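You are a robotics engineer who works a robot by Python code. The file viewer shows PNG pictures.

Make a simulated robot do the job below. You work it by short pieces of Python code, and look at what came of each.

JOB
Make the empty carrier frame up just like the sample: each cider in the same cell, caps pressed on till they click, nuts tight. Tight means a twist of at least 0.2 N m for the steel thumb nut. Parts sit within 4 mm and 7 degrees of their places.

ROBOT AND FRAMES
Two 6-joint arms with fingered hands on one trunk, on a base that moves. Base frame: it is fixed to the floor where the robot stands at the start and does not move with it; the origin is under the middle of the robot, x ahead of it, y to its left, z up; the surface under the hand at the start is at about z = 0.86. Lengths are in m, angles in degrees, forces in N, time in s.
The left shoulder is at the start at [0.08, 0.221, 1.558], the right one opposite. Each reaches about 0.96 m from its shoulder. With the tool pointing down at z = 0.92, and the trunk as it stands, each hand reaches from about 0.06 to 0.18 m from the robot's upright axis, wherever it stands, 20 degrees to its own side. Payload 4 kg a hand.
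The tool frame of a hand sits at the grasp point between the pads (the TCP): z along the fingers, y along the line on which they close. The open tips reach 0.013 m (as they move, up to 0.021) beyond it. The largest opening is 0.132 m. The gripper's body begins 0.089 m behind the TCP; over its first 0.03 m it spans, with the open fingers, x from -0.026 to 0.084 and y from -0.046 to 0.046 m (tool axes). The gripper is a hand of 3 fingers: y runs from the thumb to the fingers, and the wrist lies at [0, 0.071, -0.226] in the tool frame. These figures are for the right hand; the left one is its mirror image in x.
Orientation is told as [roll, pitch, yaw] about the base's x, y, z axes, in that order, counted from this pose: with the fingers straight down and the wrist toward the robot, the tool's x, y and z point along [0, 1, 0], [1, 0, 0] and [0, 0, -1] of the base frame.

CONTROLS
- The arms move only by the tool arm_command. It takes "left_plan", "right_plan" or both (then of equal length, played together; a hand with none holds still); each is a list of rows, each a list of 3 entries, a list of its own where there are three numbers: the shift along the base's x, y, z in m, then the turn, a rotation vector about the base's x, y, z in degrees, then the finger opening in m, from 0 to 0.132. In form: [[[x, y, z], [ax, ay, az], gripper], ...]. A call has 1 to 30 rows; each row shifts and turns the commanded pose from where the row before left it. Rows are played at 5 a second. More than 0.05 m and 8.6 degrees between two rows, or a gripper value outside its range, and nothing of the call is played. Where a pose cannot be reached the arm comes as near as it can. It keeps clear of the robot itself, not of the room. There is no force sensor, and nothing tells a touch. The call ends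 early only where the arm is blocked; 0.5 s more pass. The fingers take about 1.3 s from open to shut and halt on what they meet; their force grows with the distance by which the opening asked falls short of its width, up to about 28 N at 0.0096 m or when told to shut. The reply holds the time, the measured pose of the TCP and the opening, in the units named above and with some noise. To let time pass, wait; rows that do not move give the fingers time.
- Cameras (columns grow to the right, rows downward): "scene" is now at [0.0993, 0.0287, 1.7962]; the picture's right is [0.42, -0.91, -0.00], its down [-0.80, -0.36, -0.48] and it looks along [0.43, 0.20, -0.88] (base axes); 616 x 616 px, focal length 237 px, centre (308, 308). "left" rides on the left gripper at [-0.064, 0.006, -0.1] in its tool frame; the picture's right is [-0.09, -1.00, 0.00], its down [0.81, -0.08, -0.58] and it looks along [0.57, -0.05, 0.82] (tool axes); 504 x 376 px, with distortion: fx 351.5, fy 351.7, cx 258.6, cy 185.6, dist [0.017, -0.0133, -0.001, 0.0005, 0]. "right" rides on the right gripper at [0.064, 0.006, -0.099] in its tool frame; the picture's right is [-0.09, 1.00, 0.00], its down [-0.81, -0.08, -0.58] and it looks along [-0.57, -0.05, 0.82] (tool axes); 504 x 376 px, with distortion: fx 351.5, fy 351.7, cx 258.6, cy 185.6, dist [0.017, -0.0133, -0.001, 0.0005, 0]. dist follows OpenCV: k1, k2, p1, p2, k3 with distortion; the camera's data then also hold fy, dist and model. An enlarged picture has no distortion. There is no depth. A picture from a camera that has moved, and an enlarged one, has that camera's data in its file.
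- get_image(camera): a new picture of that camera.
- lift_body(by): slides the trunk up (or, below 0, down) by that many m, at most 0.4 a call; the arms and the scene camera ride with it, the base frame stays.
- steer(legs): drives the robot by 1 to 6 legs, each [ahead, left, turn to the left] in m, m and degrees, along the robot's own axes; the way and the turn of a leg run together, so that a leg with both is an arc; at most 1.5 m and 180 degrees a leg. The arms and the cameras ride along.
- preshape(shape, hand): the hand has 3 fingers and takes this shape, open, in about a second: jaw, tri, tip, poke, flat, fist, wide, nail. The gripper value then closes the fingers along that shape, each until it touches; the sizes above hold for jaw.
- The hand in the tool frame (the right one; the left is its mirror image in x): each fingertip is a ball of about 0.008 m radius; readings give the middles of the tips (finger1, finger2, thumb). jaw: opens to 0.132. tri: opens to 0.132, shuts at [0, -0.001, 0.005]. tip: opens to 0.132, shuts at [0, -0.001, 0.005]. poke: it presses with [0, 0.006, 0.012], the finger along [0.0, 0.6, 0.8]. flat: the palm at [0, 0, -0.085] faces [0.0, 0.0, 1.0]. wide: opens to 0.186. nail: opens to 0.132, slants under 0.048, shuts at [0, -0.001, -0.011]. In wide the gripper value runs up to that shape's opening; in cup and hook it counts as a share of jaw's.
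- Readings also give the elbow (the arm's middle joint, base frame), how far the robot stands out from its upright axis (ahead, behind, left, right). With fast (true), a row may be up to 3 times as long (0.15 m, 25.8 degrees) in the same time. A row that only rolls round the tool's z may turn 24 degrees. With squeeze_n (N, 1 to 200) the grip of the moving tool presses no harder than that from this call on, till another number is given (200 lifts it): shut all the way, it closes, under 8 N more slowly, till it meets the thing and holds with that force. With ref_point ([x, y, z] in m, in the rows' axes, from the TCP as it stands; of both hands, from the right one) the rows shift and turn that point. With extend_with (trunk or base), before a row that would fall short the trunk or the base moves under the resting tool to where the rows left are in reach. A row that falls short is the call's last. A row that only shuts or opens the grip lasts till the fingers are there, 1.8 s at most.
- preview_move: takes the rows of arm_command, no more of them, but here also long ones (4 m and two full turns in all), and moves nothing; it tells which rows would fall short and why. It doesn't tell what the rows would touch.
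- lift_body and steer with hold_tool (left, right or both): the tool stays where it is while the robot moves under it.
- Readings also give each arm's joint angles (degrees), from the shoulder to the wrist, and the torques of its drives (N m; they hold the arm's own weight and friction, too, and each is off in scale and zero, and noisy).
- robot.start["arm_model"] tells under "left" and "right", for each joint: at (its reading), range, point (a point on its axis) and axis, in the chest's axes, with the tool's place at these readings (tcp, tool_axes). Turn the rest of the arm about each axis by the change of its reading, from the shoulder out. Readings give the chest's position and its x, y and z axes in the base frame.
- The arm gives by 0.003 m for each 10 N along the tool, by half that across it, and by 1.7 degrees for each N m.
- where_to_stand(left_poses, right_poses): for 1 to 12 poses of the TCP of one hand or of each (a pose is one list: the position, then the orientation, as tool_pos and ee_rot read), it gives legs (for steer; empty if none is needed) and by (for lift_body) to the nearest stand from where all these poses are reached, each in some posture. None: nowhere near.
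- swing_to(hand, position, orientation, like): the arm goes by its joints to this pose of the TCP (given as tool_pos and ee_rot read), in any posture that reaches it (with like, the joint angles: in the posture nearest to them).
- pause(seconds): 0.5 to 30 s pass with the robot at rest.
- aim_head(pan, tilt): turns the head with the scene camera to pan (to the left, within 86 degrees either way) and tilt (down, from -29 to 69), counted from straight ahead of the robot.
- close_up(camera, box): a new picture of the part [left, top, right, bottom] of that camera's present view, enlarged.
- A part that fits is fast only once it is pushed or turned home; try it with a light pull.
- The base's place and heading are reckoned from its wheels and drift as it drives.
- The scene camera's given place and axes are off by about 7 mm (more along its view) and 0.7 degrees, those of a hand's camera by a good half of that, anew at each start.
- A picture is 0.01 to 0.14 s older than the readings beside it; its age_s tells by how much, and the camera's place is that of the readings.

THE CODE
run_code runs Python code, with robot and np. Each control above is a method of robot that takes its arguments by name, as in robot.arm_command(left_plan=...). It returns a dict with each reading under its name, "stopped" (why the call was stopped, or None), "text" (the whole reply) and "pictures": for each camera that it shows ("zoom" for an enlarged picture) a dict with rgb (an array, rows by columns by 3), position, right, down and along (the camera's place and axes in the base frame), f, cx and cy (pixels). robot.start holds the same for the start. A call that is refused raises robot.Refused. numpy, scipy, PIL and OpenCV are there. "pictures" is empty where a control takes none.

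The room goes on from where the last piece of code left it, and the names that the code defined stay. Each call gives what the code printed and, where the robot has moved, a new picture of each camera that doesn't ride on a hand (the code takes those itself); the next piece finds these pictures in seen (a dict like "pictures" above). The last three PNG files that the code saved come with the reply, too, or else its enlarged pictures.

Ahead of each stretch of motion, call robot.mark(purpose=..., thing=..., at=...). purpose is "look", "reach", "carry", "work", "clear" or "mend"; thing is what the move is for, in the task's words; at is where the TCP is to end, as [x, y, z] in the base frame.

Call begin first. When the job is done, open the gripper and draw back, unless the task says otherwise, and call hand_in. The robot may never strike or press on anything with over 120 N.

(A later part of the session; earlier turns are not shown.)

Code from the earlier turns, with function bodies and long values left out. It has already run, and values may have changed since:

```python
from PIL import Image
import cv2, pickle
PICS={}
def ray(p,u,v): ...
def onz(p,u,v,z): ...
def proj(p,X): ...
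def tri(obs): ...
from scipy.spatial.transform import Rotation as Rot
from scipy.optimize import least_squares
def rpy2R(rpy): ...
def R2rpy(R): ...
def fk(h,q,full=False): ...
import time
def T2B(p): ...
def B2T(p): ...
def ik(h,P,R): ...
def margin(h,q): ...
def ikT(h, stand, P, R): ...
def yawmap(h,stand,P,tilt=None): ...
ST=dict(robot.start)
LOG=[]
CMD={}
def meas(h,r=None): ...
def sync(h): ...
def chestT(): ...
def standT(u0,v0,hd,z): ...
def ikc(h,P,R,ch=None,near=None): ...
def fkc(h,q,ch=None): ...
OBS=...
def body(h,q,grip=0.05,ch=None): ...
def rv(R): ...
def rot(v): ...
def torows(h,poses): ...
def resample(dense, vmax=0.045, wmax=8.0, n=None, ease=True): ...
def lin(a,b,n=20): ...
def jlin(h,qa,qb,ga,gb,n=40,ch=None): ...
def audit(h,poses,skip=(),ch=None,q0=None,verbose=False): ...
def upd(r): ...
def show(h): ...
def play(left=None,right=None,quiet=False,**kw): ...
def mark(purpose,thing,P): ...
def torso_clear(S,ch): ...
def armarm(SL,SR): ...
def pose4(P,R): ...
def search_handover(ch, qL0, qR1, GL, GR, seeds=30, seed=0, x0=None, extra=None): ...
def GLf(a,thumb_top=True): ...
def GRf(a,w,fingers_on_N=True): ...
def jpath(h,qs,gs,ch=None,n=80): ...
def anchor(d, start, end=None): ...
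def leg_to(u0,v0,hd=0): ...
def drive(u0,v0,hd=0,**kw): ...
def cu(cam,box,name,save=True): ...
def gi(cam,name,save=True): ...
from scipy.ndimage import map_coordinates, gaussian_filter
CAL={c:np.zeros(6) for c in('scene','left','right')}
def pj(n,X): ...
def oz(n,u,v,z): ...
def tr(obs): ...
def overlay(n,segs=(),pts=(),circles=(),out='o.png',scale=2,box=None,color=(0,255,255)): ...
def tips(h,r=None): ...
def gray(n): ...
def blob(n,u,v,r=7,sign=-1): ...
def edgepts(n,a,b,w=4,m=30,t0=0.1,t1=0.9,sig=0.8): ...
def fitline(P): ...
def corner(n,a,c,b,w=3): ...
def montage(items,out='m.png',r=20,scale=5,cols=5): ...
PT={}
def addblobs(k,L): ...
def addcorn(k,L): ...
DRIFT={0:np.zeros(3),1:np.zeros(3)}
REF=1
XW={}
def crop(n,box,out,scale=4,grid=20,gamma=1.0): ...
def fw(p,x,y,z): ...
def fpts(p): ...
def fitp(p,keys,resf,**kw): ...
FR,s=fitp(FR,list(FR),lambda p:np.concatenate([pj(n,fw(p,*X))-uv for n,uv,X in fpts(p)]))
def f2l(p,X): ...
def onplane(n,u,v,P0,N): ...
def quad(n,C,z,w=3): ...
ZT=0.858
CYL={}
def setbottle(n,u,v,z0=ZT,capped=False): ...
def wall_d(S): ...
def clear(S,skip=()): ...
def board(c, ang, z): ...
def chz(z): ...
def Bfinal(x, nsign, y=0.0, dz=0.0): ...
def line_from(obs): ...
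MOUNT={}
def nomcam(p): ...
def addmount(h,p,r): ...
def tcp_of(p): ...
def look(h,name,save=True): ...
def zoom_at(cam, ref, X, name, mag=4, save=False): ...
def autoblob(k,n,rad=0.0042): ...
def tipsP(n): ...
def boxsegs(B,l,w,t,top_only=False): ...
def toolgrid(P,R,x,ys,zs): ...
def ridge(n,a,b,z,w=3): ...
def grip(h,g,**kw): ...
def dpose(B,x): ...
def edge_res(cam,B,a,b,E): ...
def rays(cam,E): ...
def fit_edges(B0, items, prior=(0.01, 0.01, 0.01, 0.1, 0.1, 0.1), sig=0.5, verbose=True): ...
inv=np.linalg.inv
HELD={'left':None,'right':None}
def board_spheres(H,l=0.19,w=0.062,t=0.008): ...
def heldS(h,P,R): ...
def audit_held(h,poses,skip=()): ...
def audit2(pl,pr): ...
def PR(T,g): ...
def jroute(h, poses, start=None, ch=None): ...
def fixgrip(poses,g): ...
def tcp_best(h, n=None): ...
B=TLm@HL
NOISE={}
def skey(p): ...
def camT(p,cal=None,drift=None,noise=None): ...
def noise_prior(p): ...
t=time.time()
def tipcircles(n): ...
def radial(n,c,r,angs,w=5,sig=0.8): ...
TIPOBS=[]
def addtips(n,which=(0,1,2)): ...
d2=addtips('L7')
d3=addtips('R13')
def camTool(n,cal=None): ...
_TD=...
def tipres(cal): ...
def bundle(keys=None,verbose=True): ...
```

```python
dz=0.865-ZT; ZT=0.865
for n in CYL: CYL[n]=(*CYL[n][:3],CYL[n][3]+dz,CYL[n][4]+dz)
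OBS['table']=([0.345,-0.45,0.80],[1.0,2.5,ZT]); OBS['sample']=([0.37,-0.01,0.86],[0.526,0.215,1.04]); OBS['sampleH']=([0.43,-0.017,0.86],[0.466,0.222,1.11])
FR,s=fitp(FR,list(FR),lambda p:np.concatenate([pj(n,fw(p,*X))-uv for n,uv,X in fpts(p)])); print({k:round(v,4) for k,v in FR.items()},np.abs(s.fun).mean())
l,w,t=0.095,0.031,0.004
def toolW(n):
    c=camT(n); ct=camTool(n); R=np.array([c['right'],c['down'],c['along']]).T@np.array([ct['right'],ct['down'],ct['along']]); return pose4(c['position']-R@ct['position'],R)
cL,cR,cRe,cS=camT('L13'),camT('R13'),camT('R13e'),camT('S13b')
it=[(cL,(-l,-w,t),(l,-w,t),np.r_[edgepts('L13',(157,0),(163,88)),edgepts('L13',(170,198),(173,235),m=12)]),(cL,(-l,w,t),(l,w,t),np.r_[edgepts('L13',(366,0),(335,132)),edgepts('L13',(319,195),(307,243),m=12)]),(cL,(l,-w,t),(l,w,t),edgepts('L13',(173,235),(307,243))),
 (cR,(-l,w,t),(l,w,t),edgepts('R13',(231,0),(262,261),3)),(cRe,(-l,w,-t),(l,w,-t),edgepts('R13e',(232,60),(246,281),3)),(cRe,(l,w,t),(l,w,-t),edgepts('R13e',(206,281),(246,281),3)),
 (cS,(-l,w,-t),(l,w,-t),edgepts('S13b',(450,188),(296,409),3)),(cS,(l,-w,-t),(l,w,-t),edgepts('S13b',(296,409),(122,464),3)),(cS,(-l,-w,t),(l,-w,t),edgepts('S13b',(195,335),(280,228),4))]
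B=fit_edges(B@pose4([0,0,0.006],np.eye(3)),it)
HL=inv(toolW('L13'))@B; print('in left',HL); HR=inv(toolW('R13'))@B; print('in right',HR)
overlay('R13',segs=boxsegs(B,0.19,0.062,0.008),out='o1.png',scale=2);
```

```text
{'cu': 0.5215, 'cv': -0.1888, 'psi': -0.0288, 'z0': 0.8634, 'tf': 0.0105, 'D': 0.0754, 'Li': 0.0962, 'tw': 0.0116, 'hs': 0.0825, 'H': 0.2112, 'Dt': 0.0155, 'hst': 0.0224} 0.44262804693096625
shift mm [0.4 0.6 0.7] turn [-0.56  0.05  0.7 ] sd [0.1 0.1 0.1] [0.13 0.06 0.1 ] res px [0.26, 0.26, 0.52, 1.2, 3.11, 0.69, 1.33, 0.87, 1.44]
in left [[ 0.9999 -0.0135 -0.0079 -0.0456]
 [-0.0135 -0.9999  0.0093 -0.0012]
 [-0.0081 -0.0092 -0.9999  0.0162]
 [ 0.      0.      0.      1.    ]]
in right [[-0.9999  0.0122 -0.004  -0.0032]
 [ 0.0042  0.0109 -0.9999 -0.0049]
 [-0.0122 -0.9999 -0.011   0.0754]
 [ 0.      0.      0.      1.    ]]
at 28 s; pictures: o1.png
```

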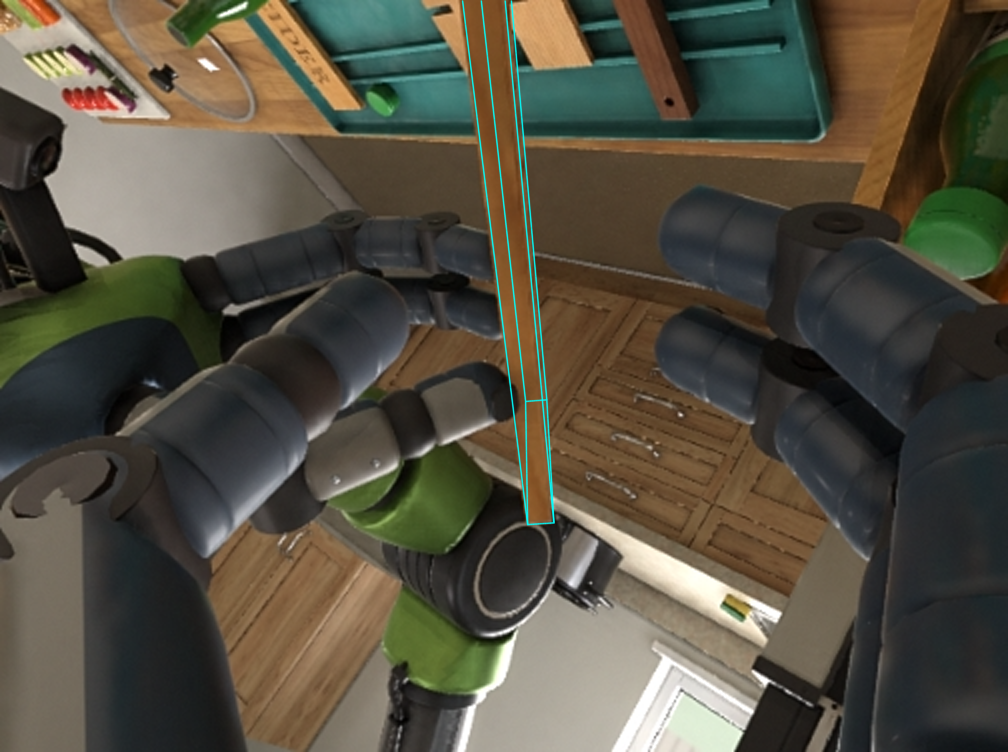

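```python
def cmdT(h): return pose4(CMD[h][0],CMD[h][1])
GR=GRf(-0.004,0.018,False)@pose4([0,-0.0005,0],np.eye(3))
tgt=cmdT('right')@HR@GR
pr=fixgrip(resample(lin(CMD['right'],PR(tgt,0.03)),vmax=0.02),0.03); audit('right',pr); audit2([tuple(CMD['left'])],pr)
mark('reach','rear side rail',tgt[:3,3])
r=play(right=pr); look('right','R14'); zoom_at('scene','S13',B[:3,3],'S14b',mag=8,save=True)
c=camTool('R14'); H0=inv(GR)
def find(cam,n,B,a,b,t0=0.05,t1=0.95,w=5,m=30):
    # edge points near the drawn edge a-b of the thing
    A,Bb=(B@np.r_[a,1])[:3],(B@np.r_[b,1])[:3]; p,q=proj(cam,A+(Bb-A)*t0),proj(cam,A+(Bb-A)*t1)
    return (cam,np.array(a),np.array(b),edgepts(n,p,q,w,m,0,1))
def drawsegs(n,cam,segs,pts=(),out='o1.png',scale=2,box=None):
    im=overlay(n,pts=pts,out=None,scale=scale,box=box); x0,y0=(box[0],box[1]) if box is not None else (0,0)
    f=lambda p:tuple(int(round(((a-b+0.5)*scale-0.5)*16)) for a,b in zip(p,(x0,y0)))
    for s in segs:
        s=np.array(s); X=s-cam['position']; z=X@cam['along']; ok=(z>0.01)&(np.hypot(X@cam['right'],X@cam['down'])<1.3*z); P=proj(cam,s)
        for i in range(len(s)-1):
            if ok[i] and ok[i+1]: cv2.line(im,f(P[i]),f(P[i+1]),(0,255,255),1,cv2.LINE_AA,4)
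    Image.fromarray(im).save(out); return im
drawsegs('R14',c,boxsegs(H0,0.19,0.062,0.008));
```

```text
right 4 rows; joint margin (np.float64(25.9), 0) max dq 1.8 clear ((0.075, 'sampleH', 11), 3) q end [ -3.  20.   0.  85.  81. -85. 132.]
hand to hand [0.042 0.036 0.035 0.034]
right P [0.6307 0.2121 1.1643] rpy [ -32.8   36.5 -119.4] err mm [-0.9  2.1  1.3] rot [-0.  -0.1 -0.3] grip 0.0286 q [-3.6, 19.4, 0.0, 86.8, 80.2, -84.5, 133.0] tq [-3.4, 10.35, -0.24, 7.91, 1.06, 0.09, -0.02]
R14 tcp [0.6302 0.2116 1.1639] err mm [-1.5  1.6  1. ] rot [-0.16 -0.07 -0.18]
at 29 s; pictures: scene, R14.png, S14b.png, o1.png
```

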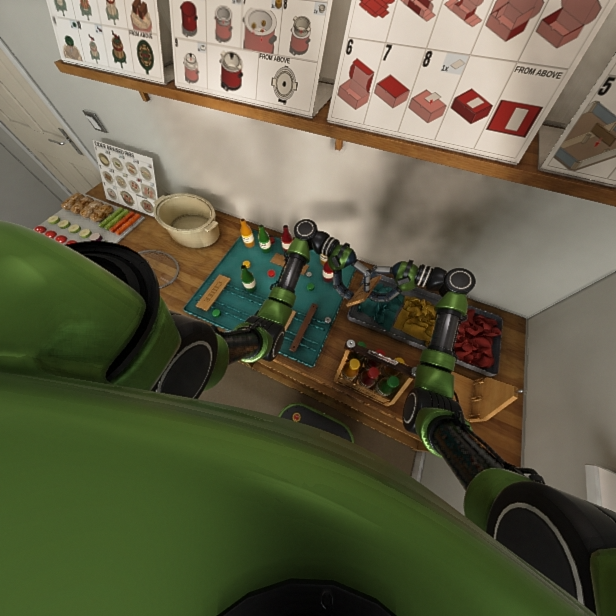

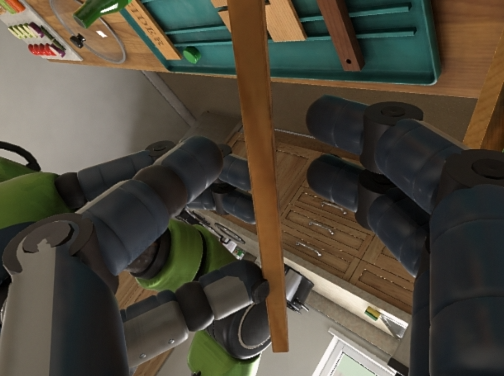

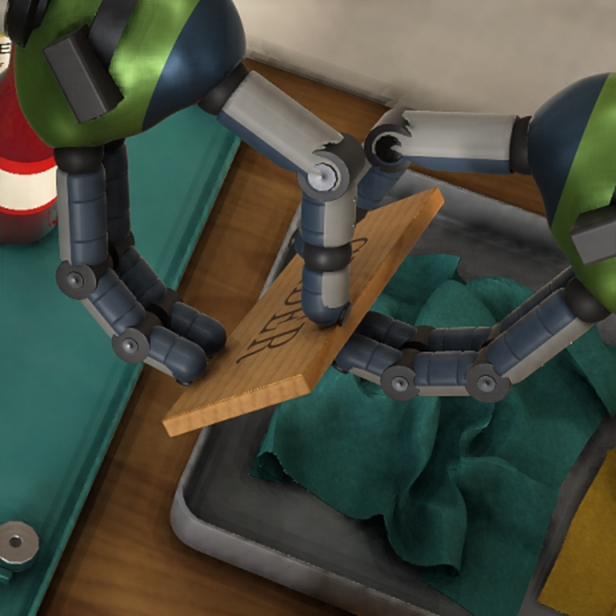

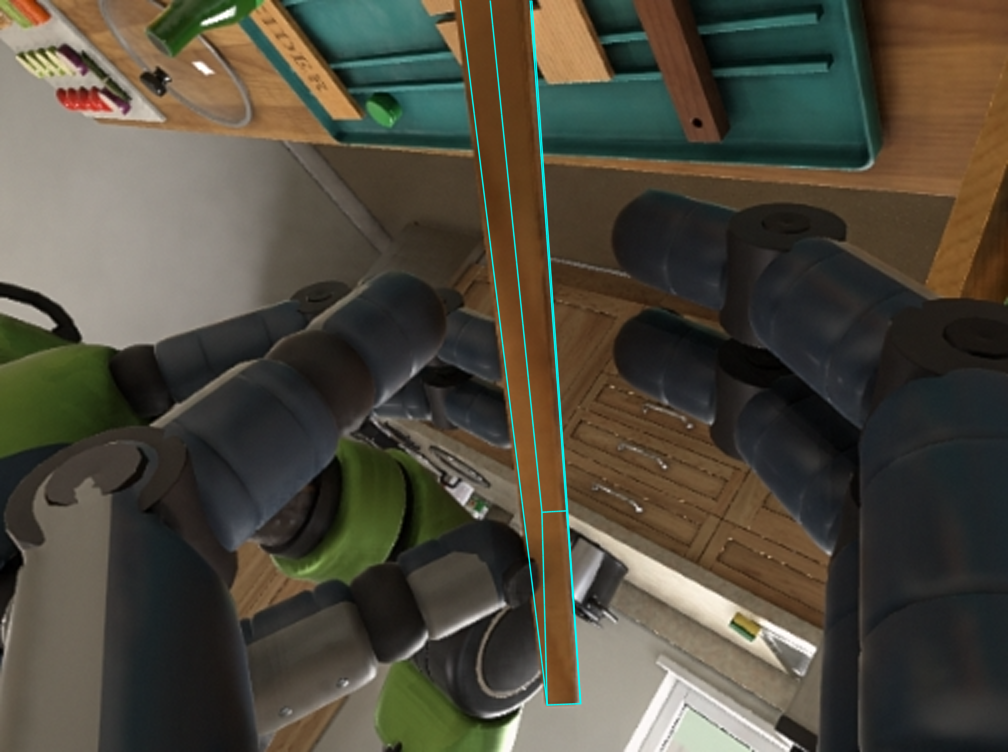

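```python
grip('right',0.0,squeeze_n=200)
mark('clear','rear side rail',CMD['left'][0])
grip('left',0.076)
look('right','R15'); gi('scene','S15',False); zoom_at('scene','S15',fw(FR,0,-0.05,0.08),'S15f',mag=6,save=True); zoom_at('scene','S15',B[:3,3],'S15b',mag=8,save=True)
drawsegs('R15',camTool('R15'),boxsegs(H0,0.19,0.062,0.008));
```

```text
clock 31.2 grip 0.0053 [[0.0121, 0.0079, 0.0051], [-0.0117, 0.0086, 0.0055], [-0.0002, -0.0103, 0.0024]]
clock 32.2 grip 0.076 [[-0.0125, 0.0457, 0.0047], [0.012, 0.0466, 0.0055], [0.0002, -0.0471, 0.0044]]
R15 tcp [0.6314 0.2101 1.1653] err mm [-0.3  0.1  2.3] rot [-0.01 -0.2  -0.3 ]
at 32 s; pictures: scene, S15f.png, S15b.png, o1.png
```

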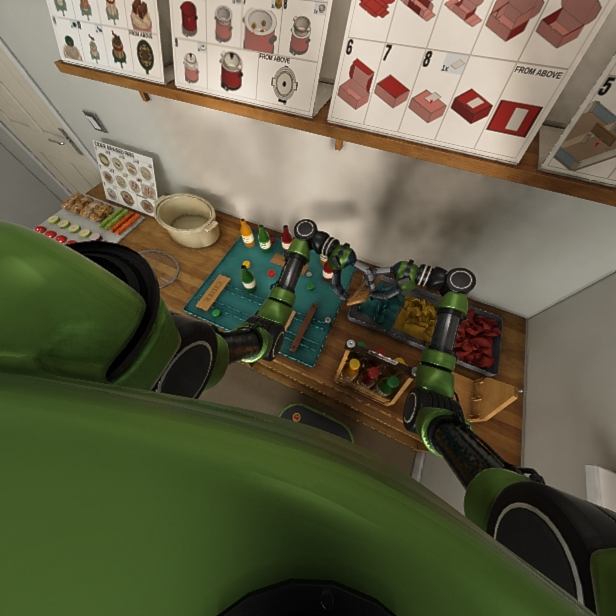

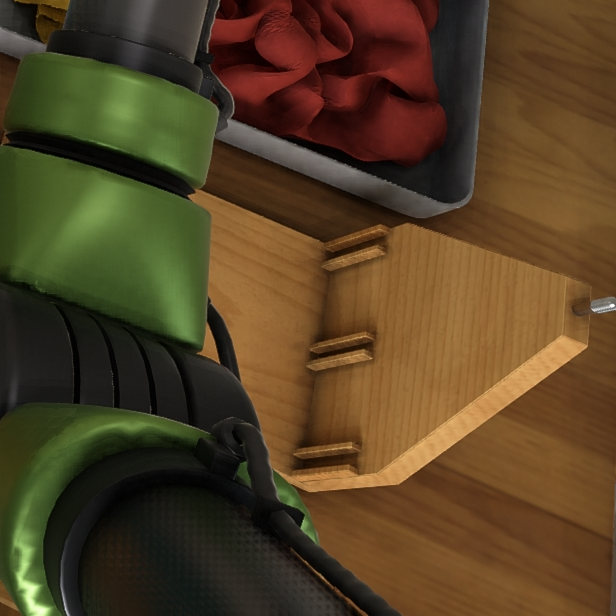

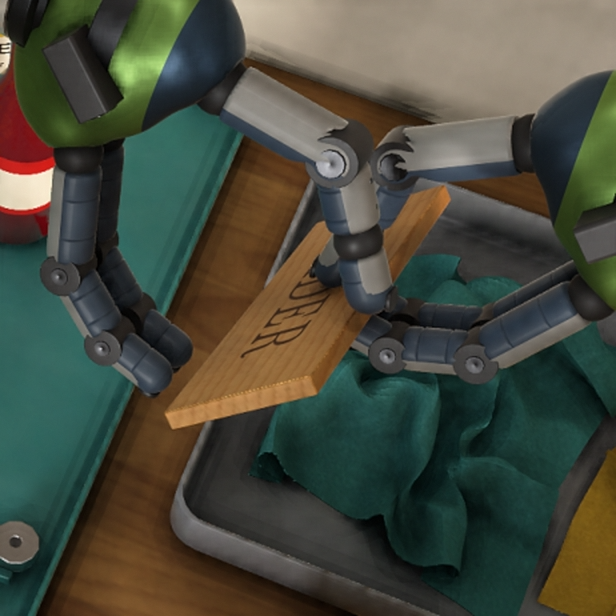

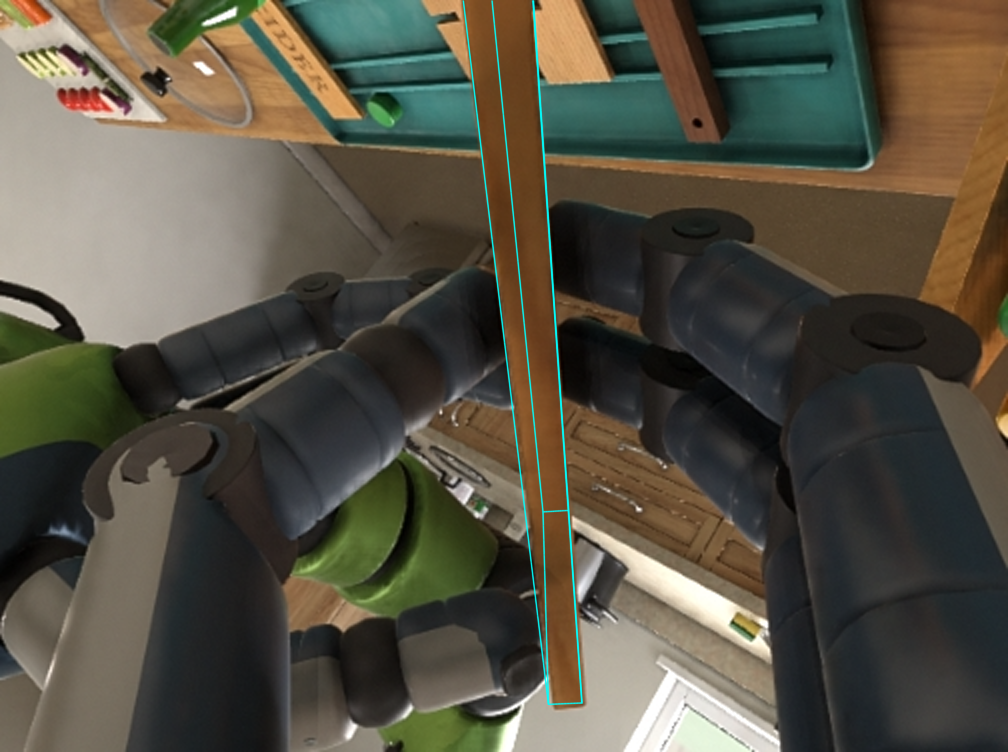

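```python
look('left','L15',False)
zoom_at('right','R15',(toolW('R15')@H0@[0.095,0.031,0,1])[:3],'R15e',mag=4)
crop('S15b',(150,170,470,440),'c1.png',3); crop('S15f',(280,210,420,500),'c2.png',4,grid=10,gamma=0.8)
Image.fromarray(np.hstack([PICS['L15']['rgb'],PICS['R15e']['rgb']])).save('c3.png')
```

```text
L15 tcp [0.5893 0.2414 1.1813] err mm [ 1.7 -0.8 -1.2] rot [0.13 0.05 0.15]
at 32 s; pictures: c1.png, c2.png, c3.png
```

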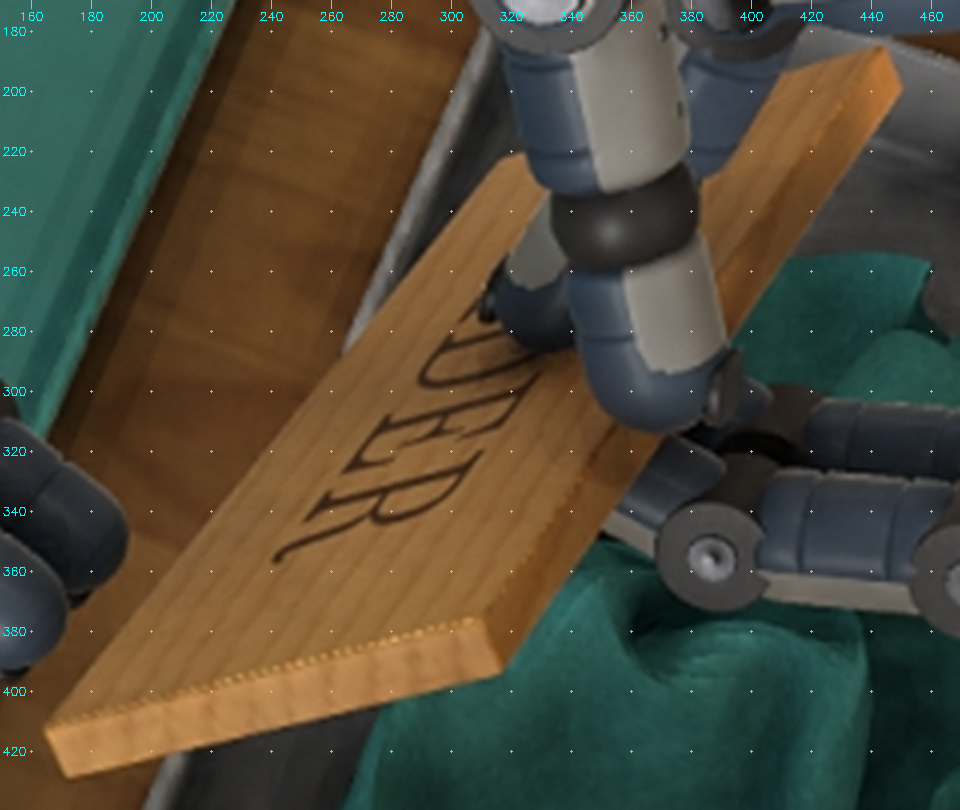

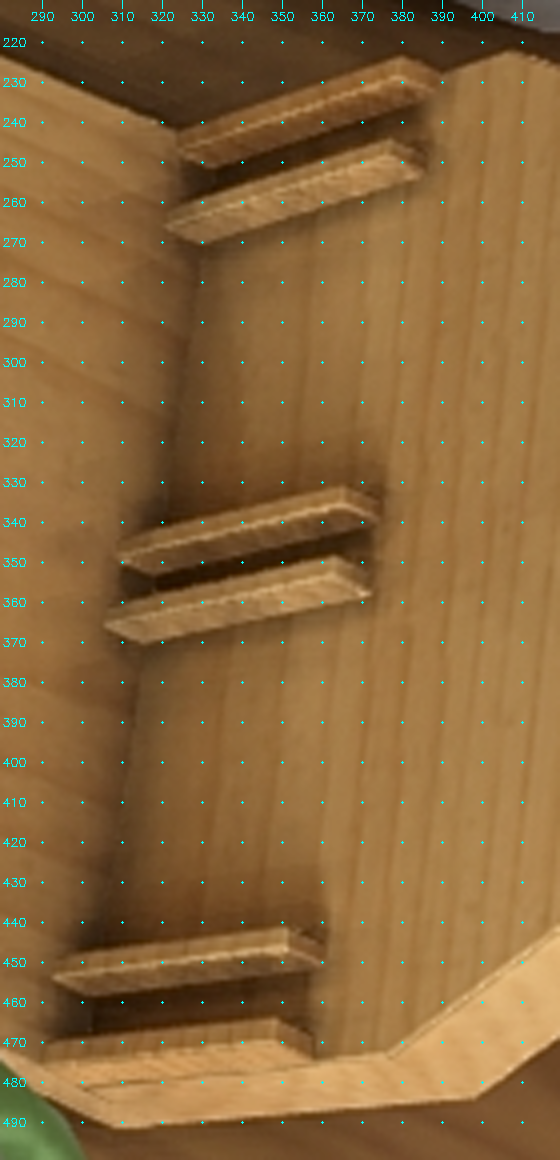

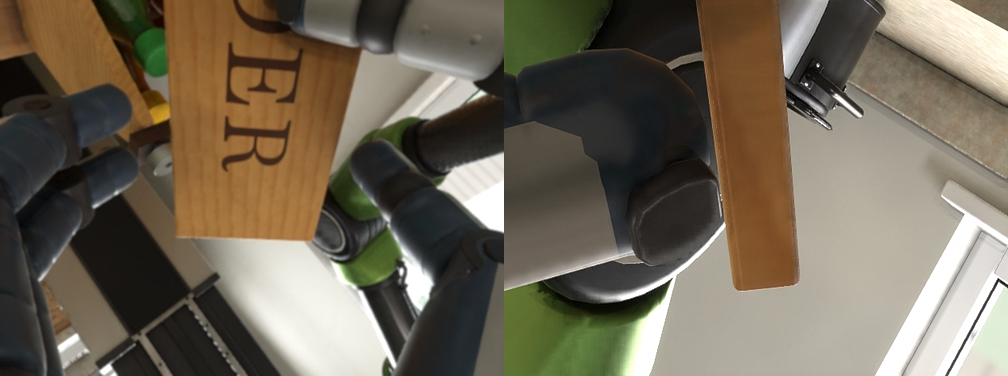

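```python
cL,cR,cRe,cS=camT('L15'),camT('R15'),camT('R15e'),camT('S15b')
it=[(cL,(-l,-w,t),(l,-w,t),edgepts('L15',(165,0),(177,237))),(cL,(-l,w,t),(l,w,t),edgepts('L15',(360,55),(313,240))),(cL,(l,-w,t),(l,w,t),edgepts('L15',(177,237),(313,240))),
 (cS,(-l,w,-t),(l,w,-t),np.r_[edgepts('S15b',(450,199),(395,280),3),edgepts('S15b',(360,332),(317,393),3)]),(cS,(l,-w,-t),(l,w,-t),edgepts('S15b',(317,394),(172,429),3)),(cS,(-l,-w,t),(l,-w,t),edgepts('S15b',(164,412),(316,223),3)),(cS,(l,-w,t),(l,-w,-t),edgepts('S15b',(164,413),(172,429),3,m=8)),(cS,(-l,w,t),(-l,w,-t),edgepts('S15b',(443,185),(450,199),3,m=8)),
 (cS,(-l,-w,t),(-l,w,t),edgepts('S15b',(411,194),(443,185),3,m=10))]
B=fit_edges(B,it); HRw=inv(toolW('R15'))@B; print(HRw, rv(HRw[:3,:3]@inv(GRf(0,0,False))[:3,:3].T))
c,ce=camTool('R15'),camTool('R15e')
it=[(c,(-l,w,t),(l,w,t),edgepts('R15',(234,0),(276,353),3)),(c,(-l,w,-t),(l,w,-t),edgepts('R15',(267,0),(291,353),3)),(ce,(l,w,t),(l,w,-t),edgepts('R15e',(230,291),(295,286),3))]
HR=fit_edges(HRw,it,prior=(0.001,0.001,0.001,0.004,0.01,0.004)); print(HR,rv(HR[:3,:3]@inv(GRf(0,0,False))[:3,:3].T))
drawsegs('R15',c,boxsegs(HR,0.19,0.062,0.008),scale=2,box=(150,0,350,376))
_f0=fpts
def fpts(p):
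    D,Li,Dt,H,hs,tf=[p[k] for k in('D','Li','Dt','H','hs','tf')]; Lo=Li+p['tw']
    return _f0(p)+[('S15f',(407,222.5),(D,-Li,hs)),('S15f',(377,473.5),(-D,-Li,hs)),('S15f',(398.5,484),(-D,-Lo,hs)),('S15f',(311,491.5),(-D,-Lo,0)),('S15f',(563.5,334),(-Dt,-Li,H)),('S15f',(587.5,347),(-Dt,-Lo,H)),('S15f',(566,275),(Dt,-Li,H))]
FR,s=fitp(FR,list(FR),lambda p:np.concatenate([pj(n,fw(p,*X))-uv for n,uv,X in fpts(p)])); print({k:round(v,4) for k,v in FR.items()},np.round(s.fun.reshape(-1,2),1).tolist())
Ny=fw(FR,0,1,0)-fw(FR,0,0,0)
for lab,uv in dict(rearA_near=(389,231.5),rearB_near=(386,253.5),midA_near=(375,339.5),midB_near=(372,358),frA_near=(360,451),frB_near=(358,474.5)).items(): print('top wall',lab,f2l(FR,onplane('S15f',*uv,fw(FR,0,-FR['Li'],0),Ny)))
for lab,uv in dict(rearA=(381,224),rearB=(377,244.5),midA=(366,331),midB=(363,348.5),frA=(351,441.5),frB=(348.5,464)).items(): print('top proud far',lab,f2l(FR,onplane('S15f',*uv,fw(FR,0,-FR['Li']+0.005,0),Ny)))
for lab,uv in dict(rearA=(324,247),rearB=(320.5,266),midA=(308,349),midB=(305.5,365.5),frA=(292.5,454)).items(): print('foot near',lab,f2l(FR,oz('S15f',*uv,FR['z0']+FR['tf'])))
```

```text
shift mm [-1.5  2.7  1.3] turn [-2.98  0.38 -0.64] sd [0.1 0.1 0.1] [0.13 0.04 0.05] res px [0.28, 0.27, 0.18, 0.39, 0.41, 0.11, 0.1, 0.23, 0.18]
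[[-1.     -0.0019 -0.0062 -0.0017]
 [ 0.006   0.0498 -0.9987 -0.0004]
 [ 0.0022 -0.9988 -0.0498  0.0167]
 [ 0.      0.      0.      1.    ]] [ 2.8563  0.1185 -0.3496]
shift mm [0.5 1.1 0.3] turn [-0.04  0.06  0.07] sd [1.  0.6 0.1] [0.23 0.09 0.23] res px [0.22, 0.44, 0.14]
[[-1.     -0.0007 -0.0072 -0.0023]
 [ 0.0071  0.0505 -0.9987 -0.0006]
 [ 0.001  -0.9987 -0.0505  0.0156]
 [ 0.      0.      0.      1.    ]] [ 2.8956  0.0487 -0.4095]
{'cu': 0.5217, 'cv': -0.1887, 'psi': -0.0281, 'z0': 0.8635, 'tf': 0.0101, 'D': 0.0755, 'Li': 0.0962, 'tw': 0.0115, 'hs': 0.0812, 'H': 0.2108, 'Dt': 0.0155, 'hst': 0.0227} [[0.3, -0.0], [-0.6, 0.2], [-0.2, 0.3], [-0.5, 0.5], [-0.9, -0.2], [-0.0, -0.6], [-0.1, -0.2], [-0.7, 0.5], [-0.4, -1.0], [0.3, 0.9], [-0.1, 0.7], [0.1, 0.2], [-0.6, -0.1], [0.4, 1.0], [0.1, 0.1], [-0.5, -0.3], [-0.6, -0.1], [-1.0, -0.3], [-1.5, -0.7], [0.5, -1.1], [0.7, 0.1], [0.0, -0.3], [-1.5, 2.7], [0.5, 0.1], [0.8, 0.3], [1.4, -0.2], [-0.2, 0.4], [-0.7, 0.5], [0.9, -1.7], [0.6, 0.1]]
top wall rearA_near [ 0.0736 -0.0962  0.0646]
top wall rearB_near [ 0.0593 -0.0962  0.0643]
top wall midA_near [ 0.0049 -0.0962  0.064 ]
top wall midB_near [-0.0063 -0.0962  0.0634]
top wall frA_near [-0.0613 -0.0962  0.063 ]
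top wall frB_near [-0.0747 -0.0962  0.0638]
top proud far rearA [ 0.0761 -0.0912  0.0648]
top proud far rearB [ 0.0629 -0.0912  0.0634]
top proud far midA [ 0.0078 -0.0912  0.0635]
top proud far midB [-0.0028 -0.0912  0.0627]
top proud far frA [-0.0582 -0.0912  0.0626]
top proud far frB [-0.0711 -0.0912  0.063 ]
foot near rearA [ 0.0728 -0.0904  0.0101]
foot near rearB [ 0.0595 -0.09    0.0101]
foot near midA [ 0.0041 -0.0897  0.0101]
foot near midB [-0.0066 -0.0897  0.0101]
foot near frA [-0.0619 -0.0896  0.0101]
at 32 s; pictures: o1.png
```

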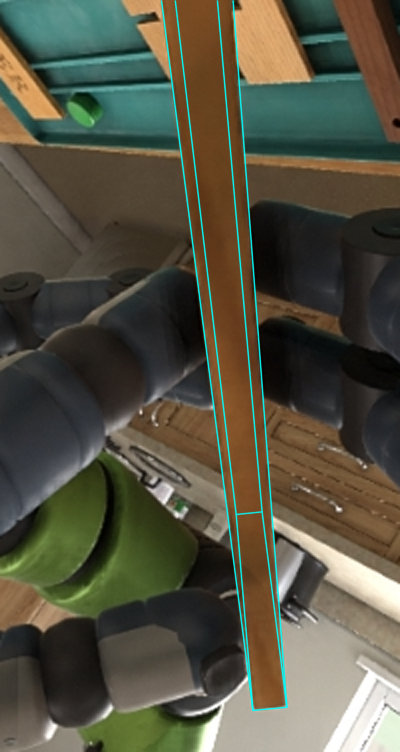

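```python
def quad2(n,C,z):
    q=quad(n,C,z); return q
zr=ZT+0.016
print([oz('s2_tray3',*corner('s2_tray3',*c),zr) for c in(((121,431),(305,188),(358,208)),((210,467),(121,431),(305,188)),((121,431),(210,467),(358,245)))])
print('ribs',[oz('R13h',u,v,ZT+0.008) for u,v in((300,98),(300,15))],[oz('L2a',u,v,ZT+0.008) for u,v in((113,300),(152,300),(251,300),(292,300))])
B_rail2=board((0.5232,0.8634),180.1,ZT+0.012)
for tt in(True,False):
    T=B_rail2@GLf(0.018,tt); q=ikc('left',T[:3,3]+[0,0,0.005],T[:3,:3]); print(tt,np.round(q),clear(body('left',q,0.076),('table',)))
    T2=Bfinal(-0.067,-1,dz=0.11)@GRf(-0.028,0.018,True); q1=ikc('right',T2[:3,3],T2[:3,:3]); print(np.round(q1))
    if margin('left',q)>2: search_handover(chestT(),q,q1,GLf(0.018,tt),GRf(-0.028,0.018,True),seeds=8,extra=lambda B:200*max(0,B[2,3]-1.2))
```

```text
[array([0.6162, 0.8955, 0.881 ]), array([0.4244, 0.8945, 0.881 ]), array([0.4253, 0.8302, 0.881 ])]
ribs [array([0.4592, 0.3808, 0.873 ]), array([0.4891, 0.3702, 0.873 ])] [array([0.4581, 0.3574, 0.873 ]), array([0.4867, 0.3569, 0.873 ]), array([0.5587, 0.3558, 0.873 ]), array([0.5882, 0.3554, 0.873 ])]
Traceback (most recent call last):
  File "code57", line 9, in <module>
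    T=B_rail2@GLf(0.018,tt); q=ikc('left',T[:3,3]+[0,0,0.005],T[:3,:3]); print(tt,np.round(q),clear(body('left',q,0.076),('table',)))
                                                                                  ~~~~~~~~^^^
TypeError: loop of ufunc does not support argument 0 of type NoneType which has no callable rint method
at 32 s; pictures: none, as the robot has not moved
```

```python
B_rail2=board((0.5207,0.864),180.2,ZT+0.012)
for z in(1.558,1.44):
  for tt in(True,False):
    CH=chz(z); T=B_rail2@GLf(0.008,tt); q=ikc('left',T[:3,3]+[0,0,0.005],T[:3,:3],CH)
    if q is None: print(z,tt,None); continue
    print(z,tt,np.round(q),clear(body('left',q,0.076,CH),('table',)))
    T2=Bfinal(-0.067,-1,dz=0.11)@GRf(-0.038,0.018,True); q1=ikc('right',T2[:3,3],T2[:3,:3],CH); print(np.round(q1))
    if margin('left',q)>2: search_handover(CH,q,q1,GLf(0.008,tt),GRf(-0.038,0.018,True),seeds=6,extra=lambda B:200*max(0,B[2,3]-1.2))
```

```text
1.558 True None
1.558 False [  46.   27.    0.   46.  -37.  -48. -117.] (0.045, 'g2', 28)
[ 27. -17.   0. 125.  17. -71. 154.]
284 pos [0.7928 0.3466 1.0789] L [-0.24  0.97  0.1 ] W [-0.94 -0.26  0.22] N [ 0.23 -0.04  0.97] aa 0.033
     [  -8.   44.    0.   52.  -16.  -72. -158.] 14 0.045 0.181
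     [-32.  21.   0.  70.  -7. -55.  22.] 60 0.045 0.04
284 pos [0.8367 0.2658 1.1102] L [-0.05  0.99  0.14] W [-0.99 -0.06  0.09] N [ 0.09 -0.13  0.99] aa 0.033
     [ -15.   51.    0.   43.  -19.  -63. -160.] 12 0.045 0.198
     [-27.  20.   0.  72. -15. -49.  32.] 66 0.045 0.04
284 pos [0.8205 0.2958 1.0936] L [-0.08  0.98  0.19] W [-0.98 -0.11  0.17] N [ 0.19 -0.18  0.97] aa 0.033
     [ -14.   52.    0.   39.  -21.  -66. -160.] 12 0.059 0.203
     [-29.  20.   0.  72.  -9. -52.  31.] 63 0.045 0.04
1.44 True [  55.   49.    0.   28.   23. -110.   36.] (0.056, 'g2', 29)
[ 27.  -9.   0. 139.  16. -93. 161.]
344 pos [0.8624 0.5407 1.1325] L [-0.21  0.22 -0.95] W [-0.55 -0.83 -0.07] N [-0.81  0.51  0.3 ] aa 0.032
     [  28.   46.    0.   48.   75. -103.    9.] 12 0.089 0.244
     [-37.  53.   0.  32. -83. -19.  11.] 30 0.061 0.151
345 pos [ 0.7615 -0.0459  1.1709] L [-0.3   0.74 -0.6 ] W [-0.94 -0.33  0.07] N [-0.15  0.59  0.79] aa 0.032
     [ -25.   69.    0.   27.   56. -103.   41.] 12 0.045 0.223
     [ 13.  10.   0. 119.   3. -74. -50.] 28 0.045 0.053
350 pos [0.9002 0.4411 1.2   ] L [-0.34  0.21 -0.92] W [-0.62 -0.78  0.05] N [-0.71  0.59  0.39] aa 0.032
     [  19.   53.    0.   48.   77. -103.   26.] 12 0.048 0.255
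     [-29.  48.   0.  59. -26. -37. -48.] 57 0.045 0.158
1.44 False [  46.   22.    0.   74.  -29.  -68. -132.] (0.045, 'g2', 28)
[ 27.  -9.   0. 139.  16. -93. 161.]
297 pos [0.7048 0.5401 1.1649] L [-0.57  0.78 -0.24] W [-0.82 -0.56  0.13] N [-0.04  0.27  0.96] aa 0.03
     [  18.   36.    0.  102.    1. -103. -157.] 12 0.1 0.183
     [-48.  34.   0.  83. -19. -77.   4.] 38 0.045 0.053
297 pos [0.7106 0.5    1.1401] L [-0.51  0.81 -0.31] W [-0.86 -0.45  0.25] N [0.06 0.39 0.92] aa 0.03
     [  16.   36.    0.   96.    9. -103. -156.] 12 0.088 0.182
     [-48.  33.   0.  85. -24. -87.   5.] 28 0.045 0.053
299 pos [0.7741 0.542  1.1911] L [-0.52  0.81 -0.28] W [-0.84 -0.54  0.02] N [-0.13  0.24  0.96] aa 0.03
     [  16.   43.    0.   93.    1.  -93. -157.] 15 0.05 0.21
     [-45.  40.   0.  72. -21. -66.   5.] 49 0.045 0.086
at 32 s; pictures: none, as the robot has not moved
```

```python
HELD['left']=None; HELD['right']=board_spheres(HR)
def shiftT(T,d): T=T.copy(); T[:3,3]+=d; return T
def along(T,d): return T@pose4([0,0,d],np.eye(3))
Tab=Bfinal(0.0674,1,dz=0.112)@inv(HR)
Tvia=shiftT(Bfinal(0.085,1,dz=0.22,y=0.06)@inv(HR),[0,0,0])
dr=jroute('right',[PR(along(cmdT('right'),-0.03),0.0),PR(Tvia,0.0),PR(Tab,0.0)])
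B_ld=board((0.8215,0.6198),-92.35,ZT+0.003)
Tl=B_ld@GLf(0.052); Tl[2,3]=1.17; Tl[0,3]-=0.06
dl=jroute('left',[PR(along(cmdT('left'),-0.05),0.076),PR(Tl,0.076)])
pr=resample(dr,vmax=0.035,wmax=6.5); pl=fixgrip(resample(dl,n=len(pr)),0.076)
audit('left',pl); audit('right',pr); audit_held('right',pr); audit2(pl,pr)
def held_vs_other(h,ph,po):
    o='left' if h=='right' else 'right'; n=max(len(ph),len(po)); ph=list(ph)+[ph[-1]]*(n-len(ph)); po=list(po)+[po[-1]]*(n-len(po)); q=np.array(ST[o+'_joint angles']); out=[]
    for a,b in zip(ph,po):
        q=ikc(o,b[0],b[1],near=q); S=body(o,q,b[2]); Hs=heldS(h,a[0],a[1]); out.append((np.linalg.norm(S[:,None,:3]-Hs[None,:,:3],axis=2)-S[:,None,3]-Hs[None,:,3]).min())
    print('held to other hand',np.round(out,3))
held_vs_other('right',pr,pl)
print([np.round(inv(cmdT('left'))@np.r_[p[0],1],3)[:3].tolist() for p in pl[:5]]); print([np.round(inv(cmdT('right'))@np.r_[p[0],1],3)[:3].tolist() for p in pr[:5]])
```

```text
left 20 rows; joint margin (np.float64(8.5), 19) max dq 5.3 clear ((0.046, 'shelf', 18), 19) q end [ 16.  34.   0.  84.  12. -79. 164.]
right 20 rows; joint margin (np.float64(2.6), 15) max dq 5.7 clear ((0.058, 'frame', 22), 19) q end [ 23.   6.   0. 102.  13. -73. 159.]
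right held clear ((0.009, 'frame', 48), 19) [0.107, 0.13, 0.132, 0.135, 0.135, 0.13, 0.109, 0.083, 0.048, 0.017]
hand to hand [0.035 0.06  0.102 0.139 0.17  0.2   0.232 0.264 0.299 0.322 0.322 0.322 0.322 0.322 0.322 0.322 0.322 0.322 0.322 0.322]
held to other hand [0.017 0.053 0.095 0.126 0.151 0.175 0.2   0.226 0.255 0.286 0.321 0.359 0.4   0.445 0.493 0.523 0.545 0.567 0.586 0.594]
[[-0.0, -0.0, -0.016], [0.0, -0.0, -0.049], [-0.002, 0.002, -0.081], [-0.007, 0.009, -0.102], [-0.014, 0.018, -0.116]]
[[-0.0, -0.001, -0.017], [0.002, 0.007, -0.049], [0.008, 0.023, -0.068], [0.016, 0.039, -0.081], [0.023, 0.054, -0.091]]
at 32 s; pictures: none, as the robot has not moved
```

```python
for n in('S0','S2'): PICS[n].setdefault('cam','scene'); PICS[n].setdefault('stand',0 if n=='S0' else 1)
print('bracket foot',tr([('S0',235,131),('S2',338,150)]),'sheet corner',tr([('S0',361,121),('S2',517,164)]))
Tvia[:3,:3]=rot([0,0,12])@Tvia[:3,:3]
dr=jroute('right',[PR(along(cmdT('right'),-0.02),0.0),PR(Tvia,0.0),PR(Tab,0.0)])
Tl[2,3]=1.14
dl=jroute('left',[PR(along(cmdT('left'),-0.05),0.076),PR(Tl,0.076)])
pr=resample(dr,vmax=0.035,wmax=6.5); pl=fixgrip(resample(dl,n=len(pr)),0.076)
audit('left',pl); audit('right',pr); audit_held('right',pr); held_vs_other('right',pr[:5],pl[:5])
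```

```text
bracket foot (array([0.9698, 0.4717, 1.3677]), [0.0014, 0.0014]) sheet corner (array([0.7863, 0.0284, 1.5185]), [0.002, 0.002])
left 18 rows; joint margin (np.float64(8.9), 1) max dq 5.9 clear ((0.063, 'shelf', 18), 13) q end [ 16.  32.   0.  82.  12. -75. 163.]
right 18 rows; joint margin (np.float64(13.2), 13) max dq 5.7 clear ((0.058, 'frame', 22), 17) q end [ 23.   6.   0. 102.  13. -73. 159.]
right held clear ((0.009, 'frame', 0), 17) [0.107, 0.119, 0.122, 0.123, 0.124, 0.125, 0.128, 0.125, 0.121, 0.117, 0.112, 0.095, 0.076, 0.054, 0.039, 0.027, 0.015, 0.009]
held to other hand [0.019 0.065 0.11  0.142 0.17 ]
at 32 s; pictures: none, as the robot has not moved
```

```python
OBS['shelf']=([0.77,-0.42,1.48],[1.0,2.5,1.9]); OBS['brk']=([0.85,0.455,1.36],[1.0,0.49,1.5]); OBS['wall']=([0.975,-1,0],[1.2,3,2.5])
mark('carry','rear side rail',(Bfinal(0.0674,1)@inv(HR))[:3,3])
r=play(left=pl,right=pr); look('right','R16'); look('left','L16')
gi('scene','S16',False); zoom_at('scene','S16',fw(FR,0.03,-0.02,0.1),'S16f',mag=6,save=True);
```

```text
left P [0.7598 0.5688 1.1414] rpy [  0.1  -0.  177.5] err mm [0.4 1.  1.4] rot [-0.1  0.  -0.1] grip 0.0761 q [16.6, 31.7, 0.0, 83.3, 12.5, -76.7, 162.4] tq [-0.42, 14.34, 0.69, 6.63, 0.05, 0.29, 0.03]
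right P [ 0.5904 -0.1938  1.0343] rpy [  0.   -3.  178.2] err mm [ 1.3 -0.9  2.1] rot [-0.   0.1  0.2] grip 0.0052 q [23.5, 5.6, 0.0, 103.2, 13.4, -74.1, 158.6] tq [-3.22, 7.82, -0.61, 8.41, -0.14, 0.29, -0.08]
R16 tcp [ 0.5907 -0.1929  1.0332] err mm [1.6 0.  1.1] rot [-0.12  0.09  0.18]
L16 tcp [0.7601 0.5686 1.1412] err mm [0.7 0.8 1.2] rot [-0.05 -0.   -0.24]
at 37 s; pictures: scene, R16.png, L16.png, S16f.png
```

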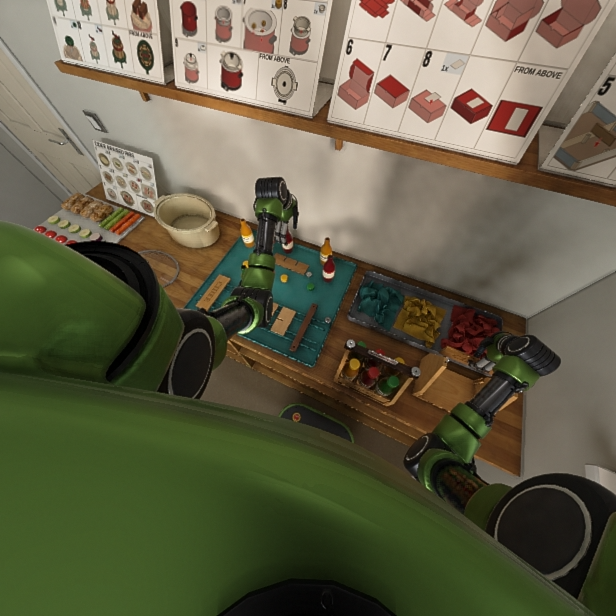

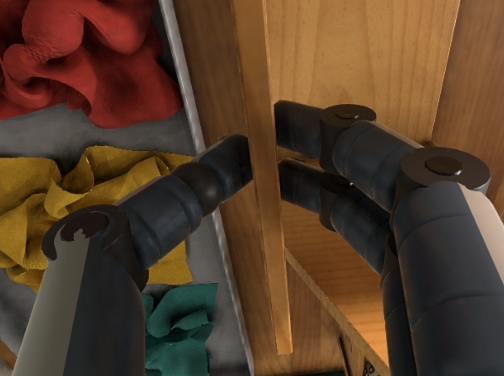

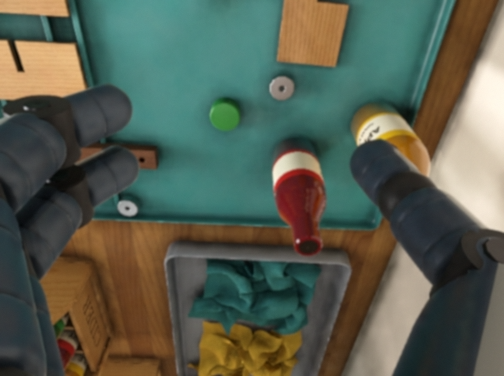

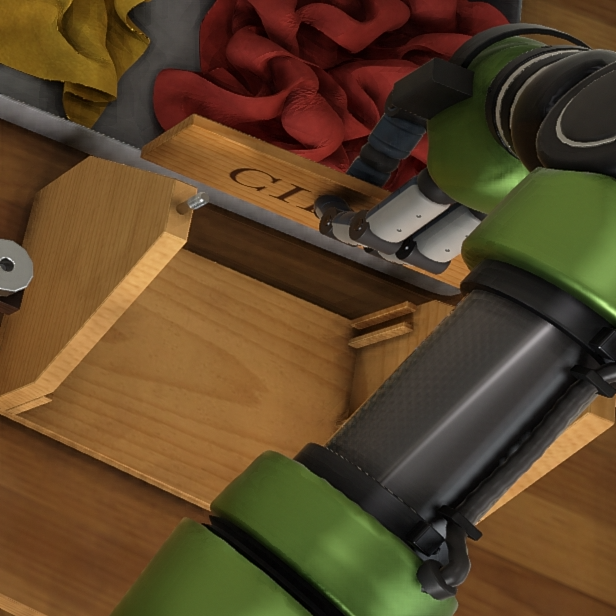

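```python
def frameT(p=None): p=p or FR; return pose4([p['cu'],p['cv'],p['z0']],Rot.from_euler('z',p['psi']).as_matrix())
SLOTS=((0.0674,0.005),(0.0003,0.004),(-0.0667,0.005))
def frame_edges(guides=True):
    p=FR; D,Li,Dt,H,hs,tf=[p[k] for k in('D','Li','Dt','H','hs','tf')]; Lo=Li+p['tw']; E=[]
    for y in(Li,Lo,-Li,-Lo):
        zb=tf if abs(y)==Li else 0
        C=[(-D,y,zb),(-D,y,hs),(-Dt,y,H),(Dt,y,H),(D,y,hs),(D,y,zb),(-D,y,zb)]; E+=list(zip(C[:-1],C[1:]))
    for s in(1,-1):
        for x,z in((-D,hs),(D,hs),(-Dt,H),(Dt,H)): E.append(((x,s*Li,z),(x,s*Lo,z)))
        E.append(((s*D,-Li,tf),(s*D,Li,tf)))
        if guides:
            for xc,hw in SLOTS:
                for x in(xc-hw,xc+hw): E+=[((x,s*(Li-0.006),tf),(x,s*(Li-0.006),0.064)),((x,s*(Li-0.006),0.064),(x,s*Li,0.064))]
    return E
def segsof(T,E): return [[(T@np.r_[np.array(a)+(np.array(b)-np.array(a))*s,1])[:3] for s in np.linspace(0,1,12)] for a,b in E]
TRm=toolW('R16'); Pm,Rm=meas('right'); TRm[:3,3]=(TRm[:3,3]+Pm)/2; B=TRm@HR
print('board in frame',inv(frameT())@B)
drawsegs('S16f',camT('S16f'),segsof(frameT(),frame_edges())+boxsegs(B,0.19,0.062,0.008),out='o1.png',scale=2.2,box=(0,80,500,520))
drawsegs('R16',camT('R16'),segsof(frameT(),frame_edges())+boxsegs(toolW('R16')@HR,0.19,0.062,0.008),out='o2.png',scale=2.5,box=(150,0,504,376));
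```

```text
board in frame [[-0.0032  0.0016  1.      0.0688]
 [ 1.      0.0022  0.0031 -0.0004]
 [-0.0022  1.     -0.0016  0.1546]
 [ 0.      0.      0.      1.    ]]
at 37 s; pictures: o1.png, o2.png
```

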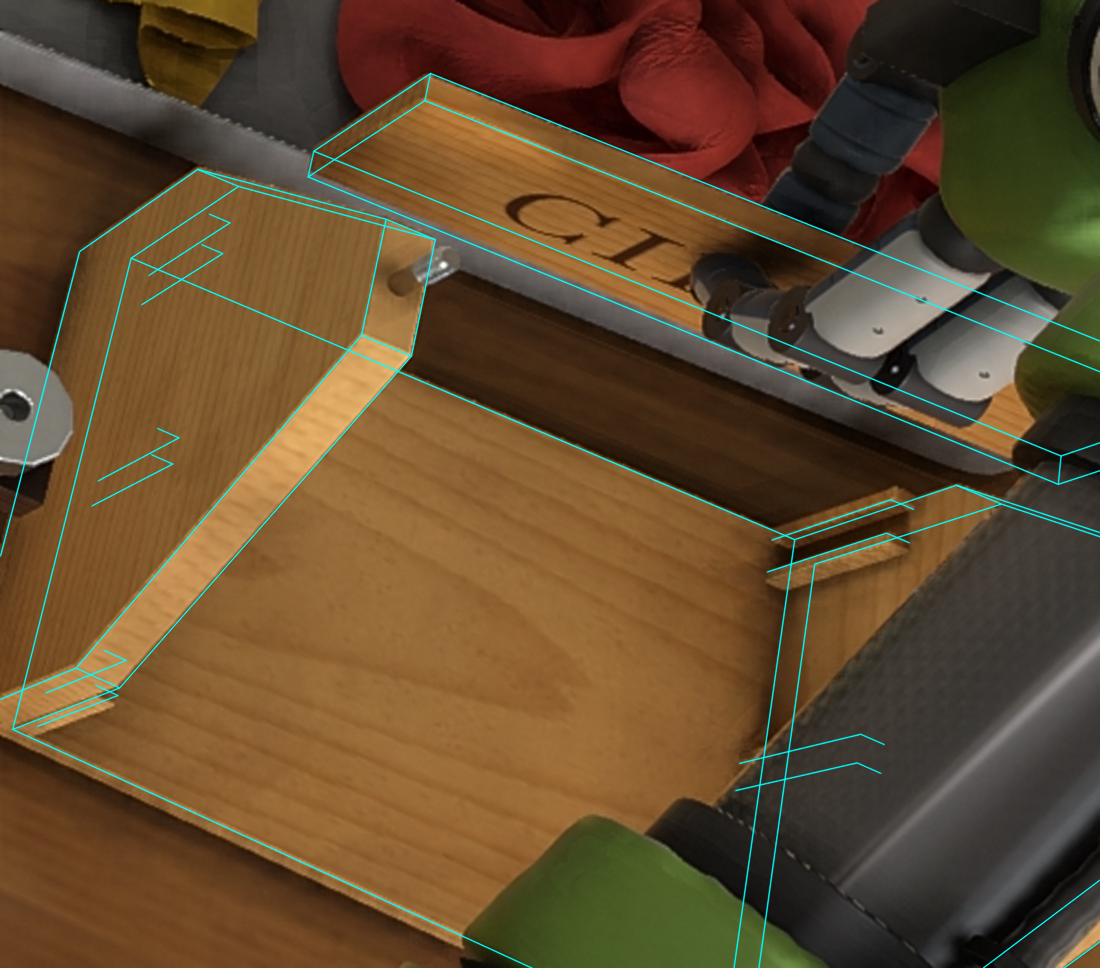

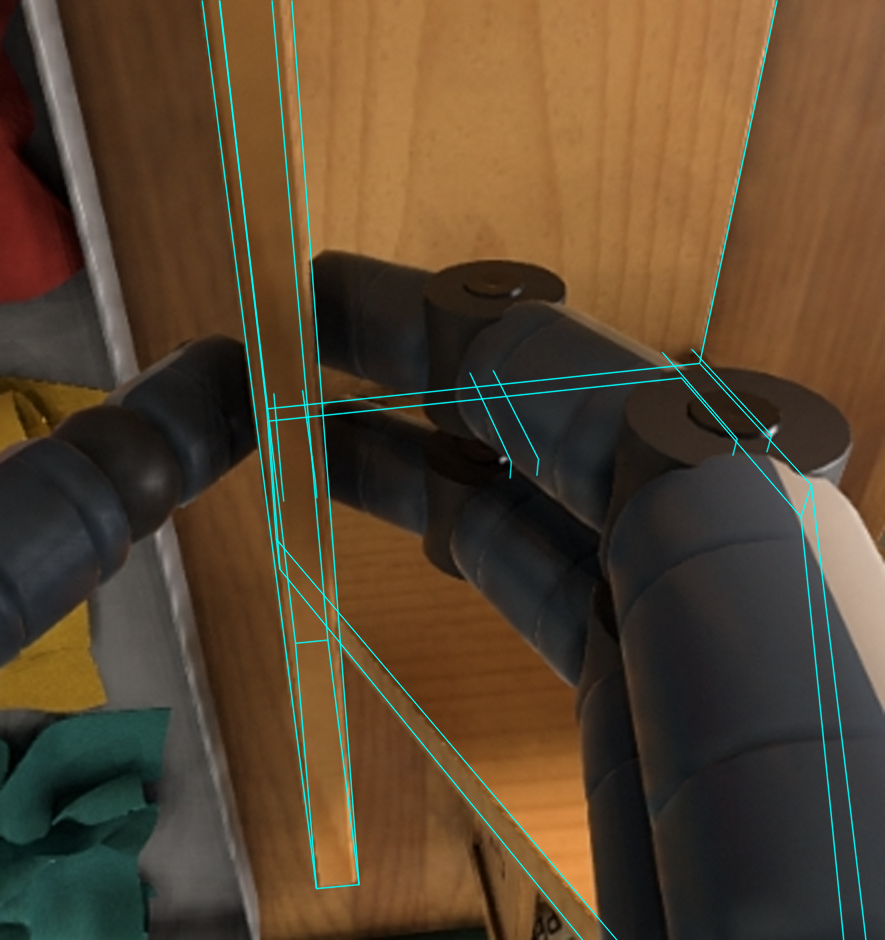

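```python
def corr_to(h,Bnow,Btgt):
    # commanded pose that brings the held thing from Bnow to Btgt
    return Btgt@inv(Bnow)@cmdT(h)
T1=corr_to('right',B,Bfinal(0.0674,1,dz=0.104)); T2=corr_to('right',B,Bfinal(0.0674,1,dz=0.060))
pr=[PR(T1,0.0)]+resample(lin(PR(T1,0.0),PR(T2,0.0)),vmax=0.012); audit('right',pr)
r=play(right=pr); look('right','R17',False); gi('scene','S17',False); zoom_at('scene','S17',fw(FR,0.05,0,0.08),'S17f',mag=8)
def est_board(h,n,H):
    Tm=toolW(n); Pm,Rm=meas(h); Tm[:3,3]=(Tm[:3,3]+Pm)/2; Tm[:3,:3]=rot(rv(Rm@Tm[:3,:3].T)/2)@Tm[:3,:3]; return Tm@H
B=est_board('right','R17',HR); print(inv(frameT())@B)
drawsegs('S17f',camT('S17f'),segsof(frameT(),frame_edges())+boxsegs(B,0.19,0.062,0.008),out='o1.png',scale=1.8)
drawsegs('R17',camT('R17'),segsof(frameT(),frame_edges())+boxsegs(toolW('R17')@HR,0.19,0.062,0.008),out='o2.png',scale=2.5,box=(150,0,504,376));
```

```text
right 6 rows; joint margin (np.float64(13.5), 0) max dq 2.6 clear ((0.036, 'frame', 22), 5) q end [ 23.   5.   0.  95.  14. -65. 157.]
right P [ 0.5893 -0.193   0.98  ] rpy [ -0.1  -2.8 177.6] err mm [ 1.5 -0.5  1.4] rot [-0.1 -0.  -0.2] grip 0.0053 q [23.6, 4.0, 0.0, 96.1, 14.2, -65.3, 156.9] tq [-3.35, 6.82, -0.44, 8.04, 0.49, 0.17, 0.02]
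R17 tcp [ 0.5882 -0.1908  0.9807] err mm [0.5 1.7 2.1] rot [ 0.02  0.   -0.24]
[[ 0.007  -0.0016  1.      0.067 ]
 [ 1.     -0.0018 -0.007   0.0011]
 [ 0.0018  1.      0.0016  0.1012]
 [ 0.      0.      0.      1.    ]]
at 39 s; pictures: scene, o1.png, o2.png
```

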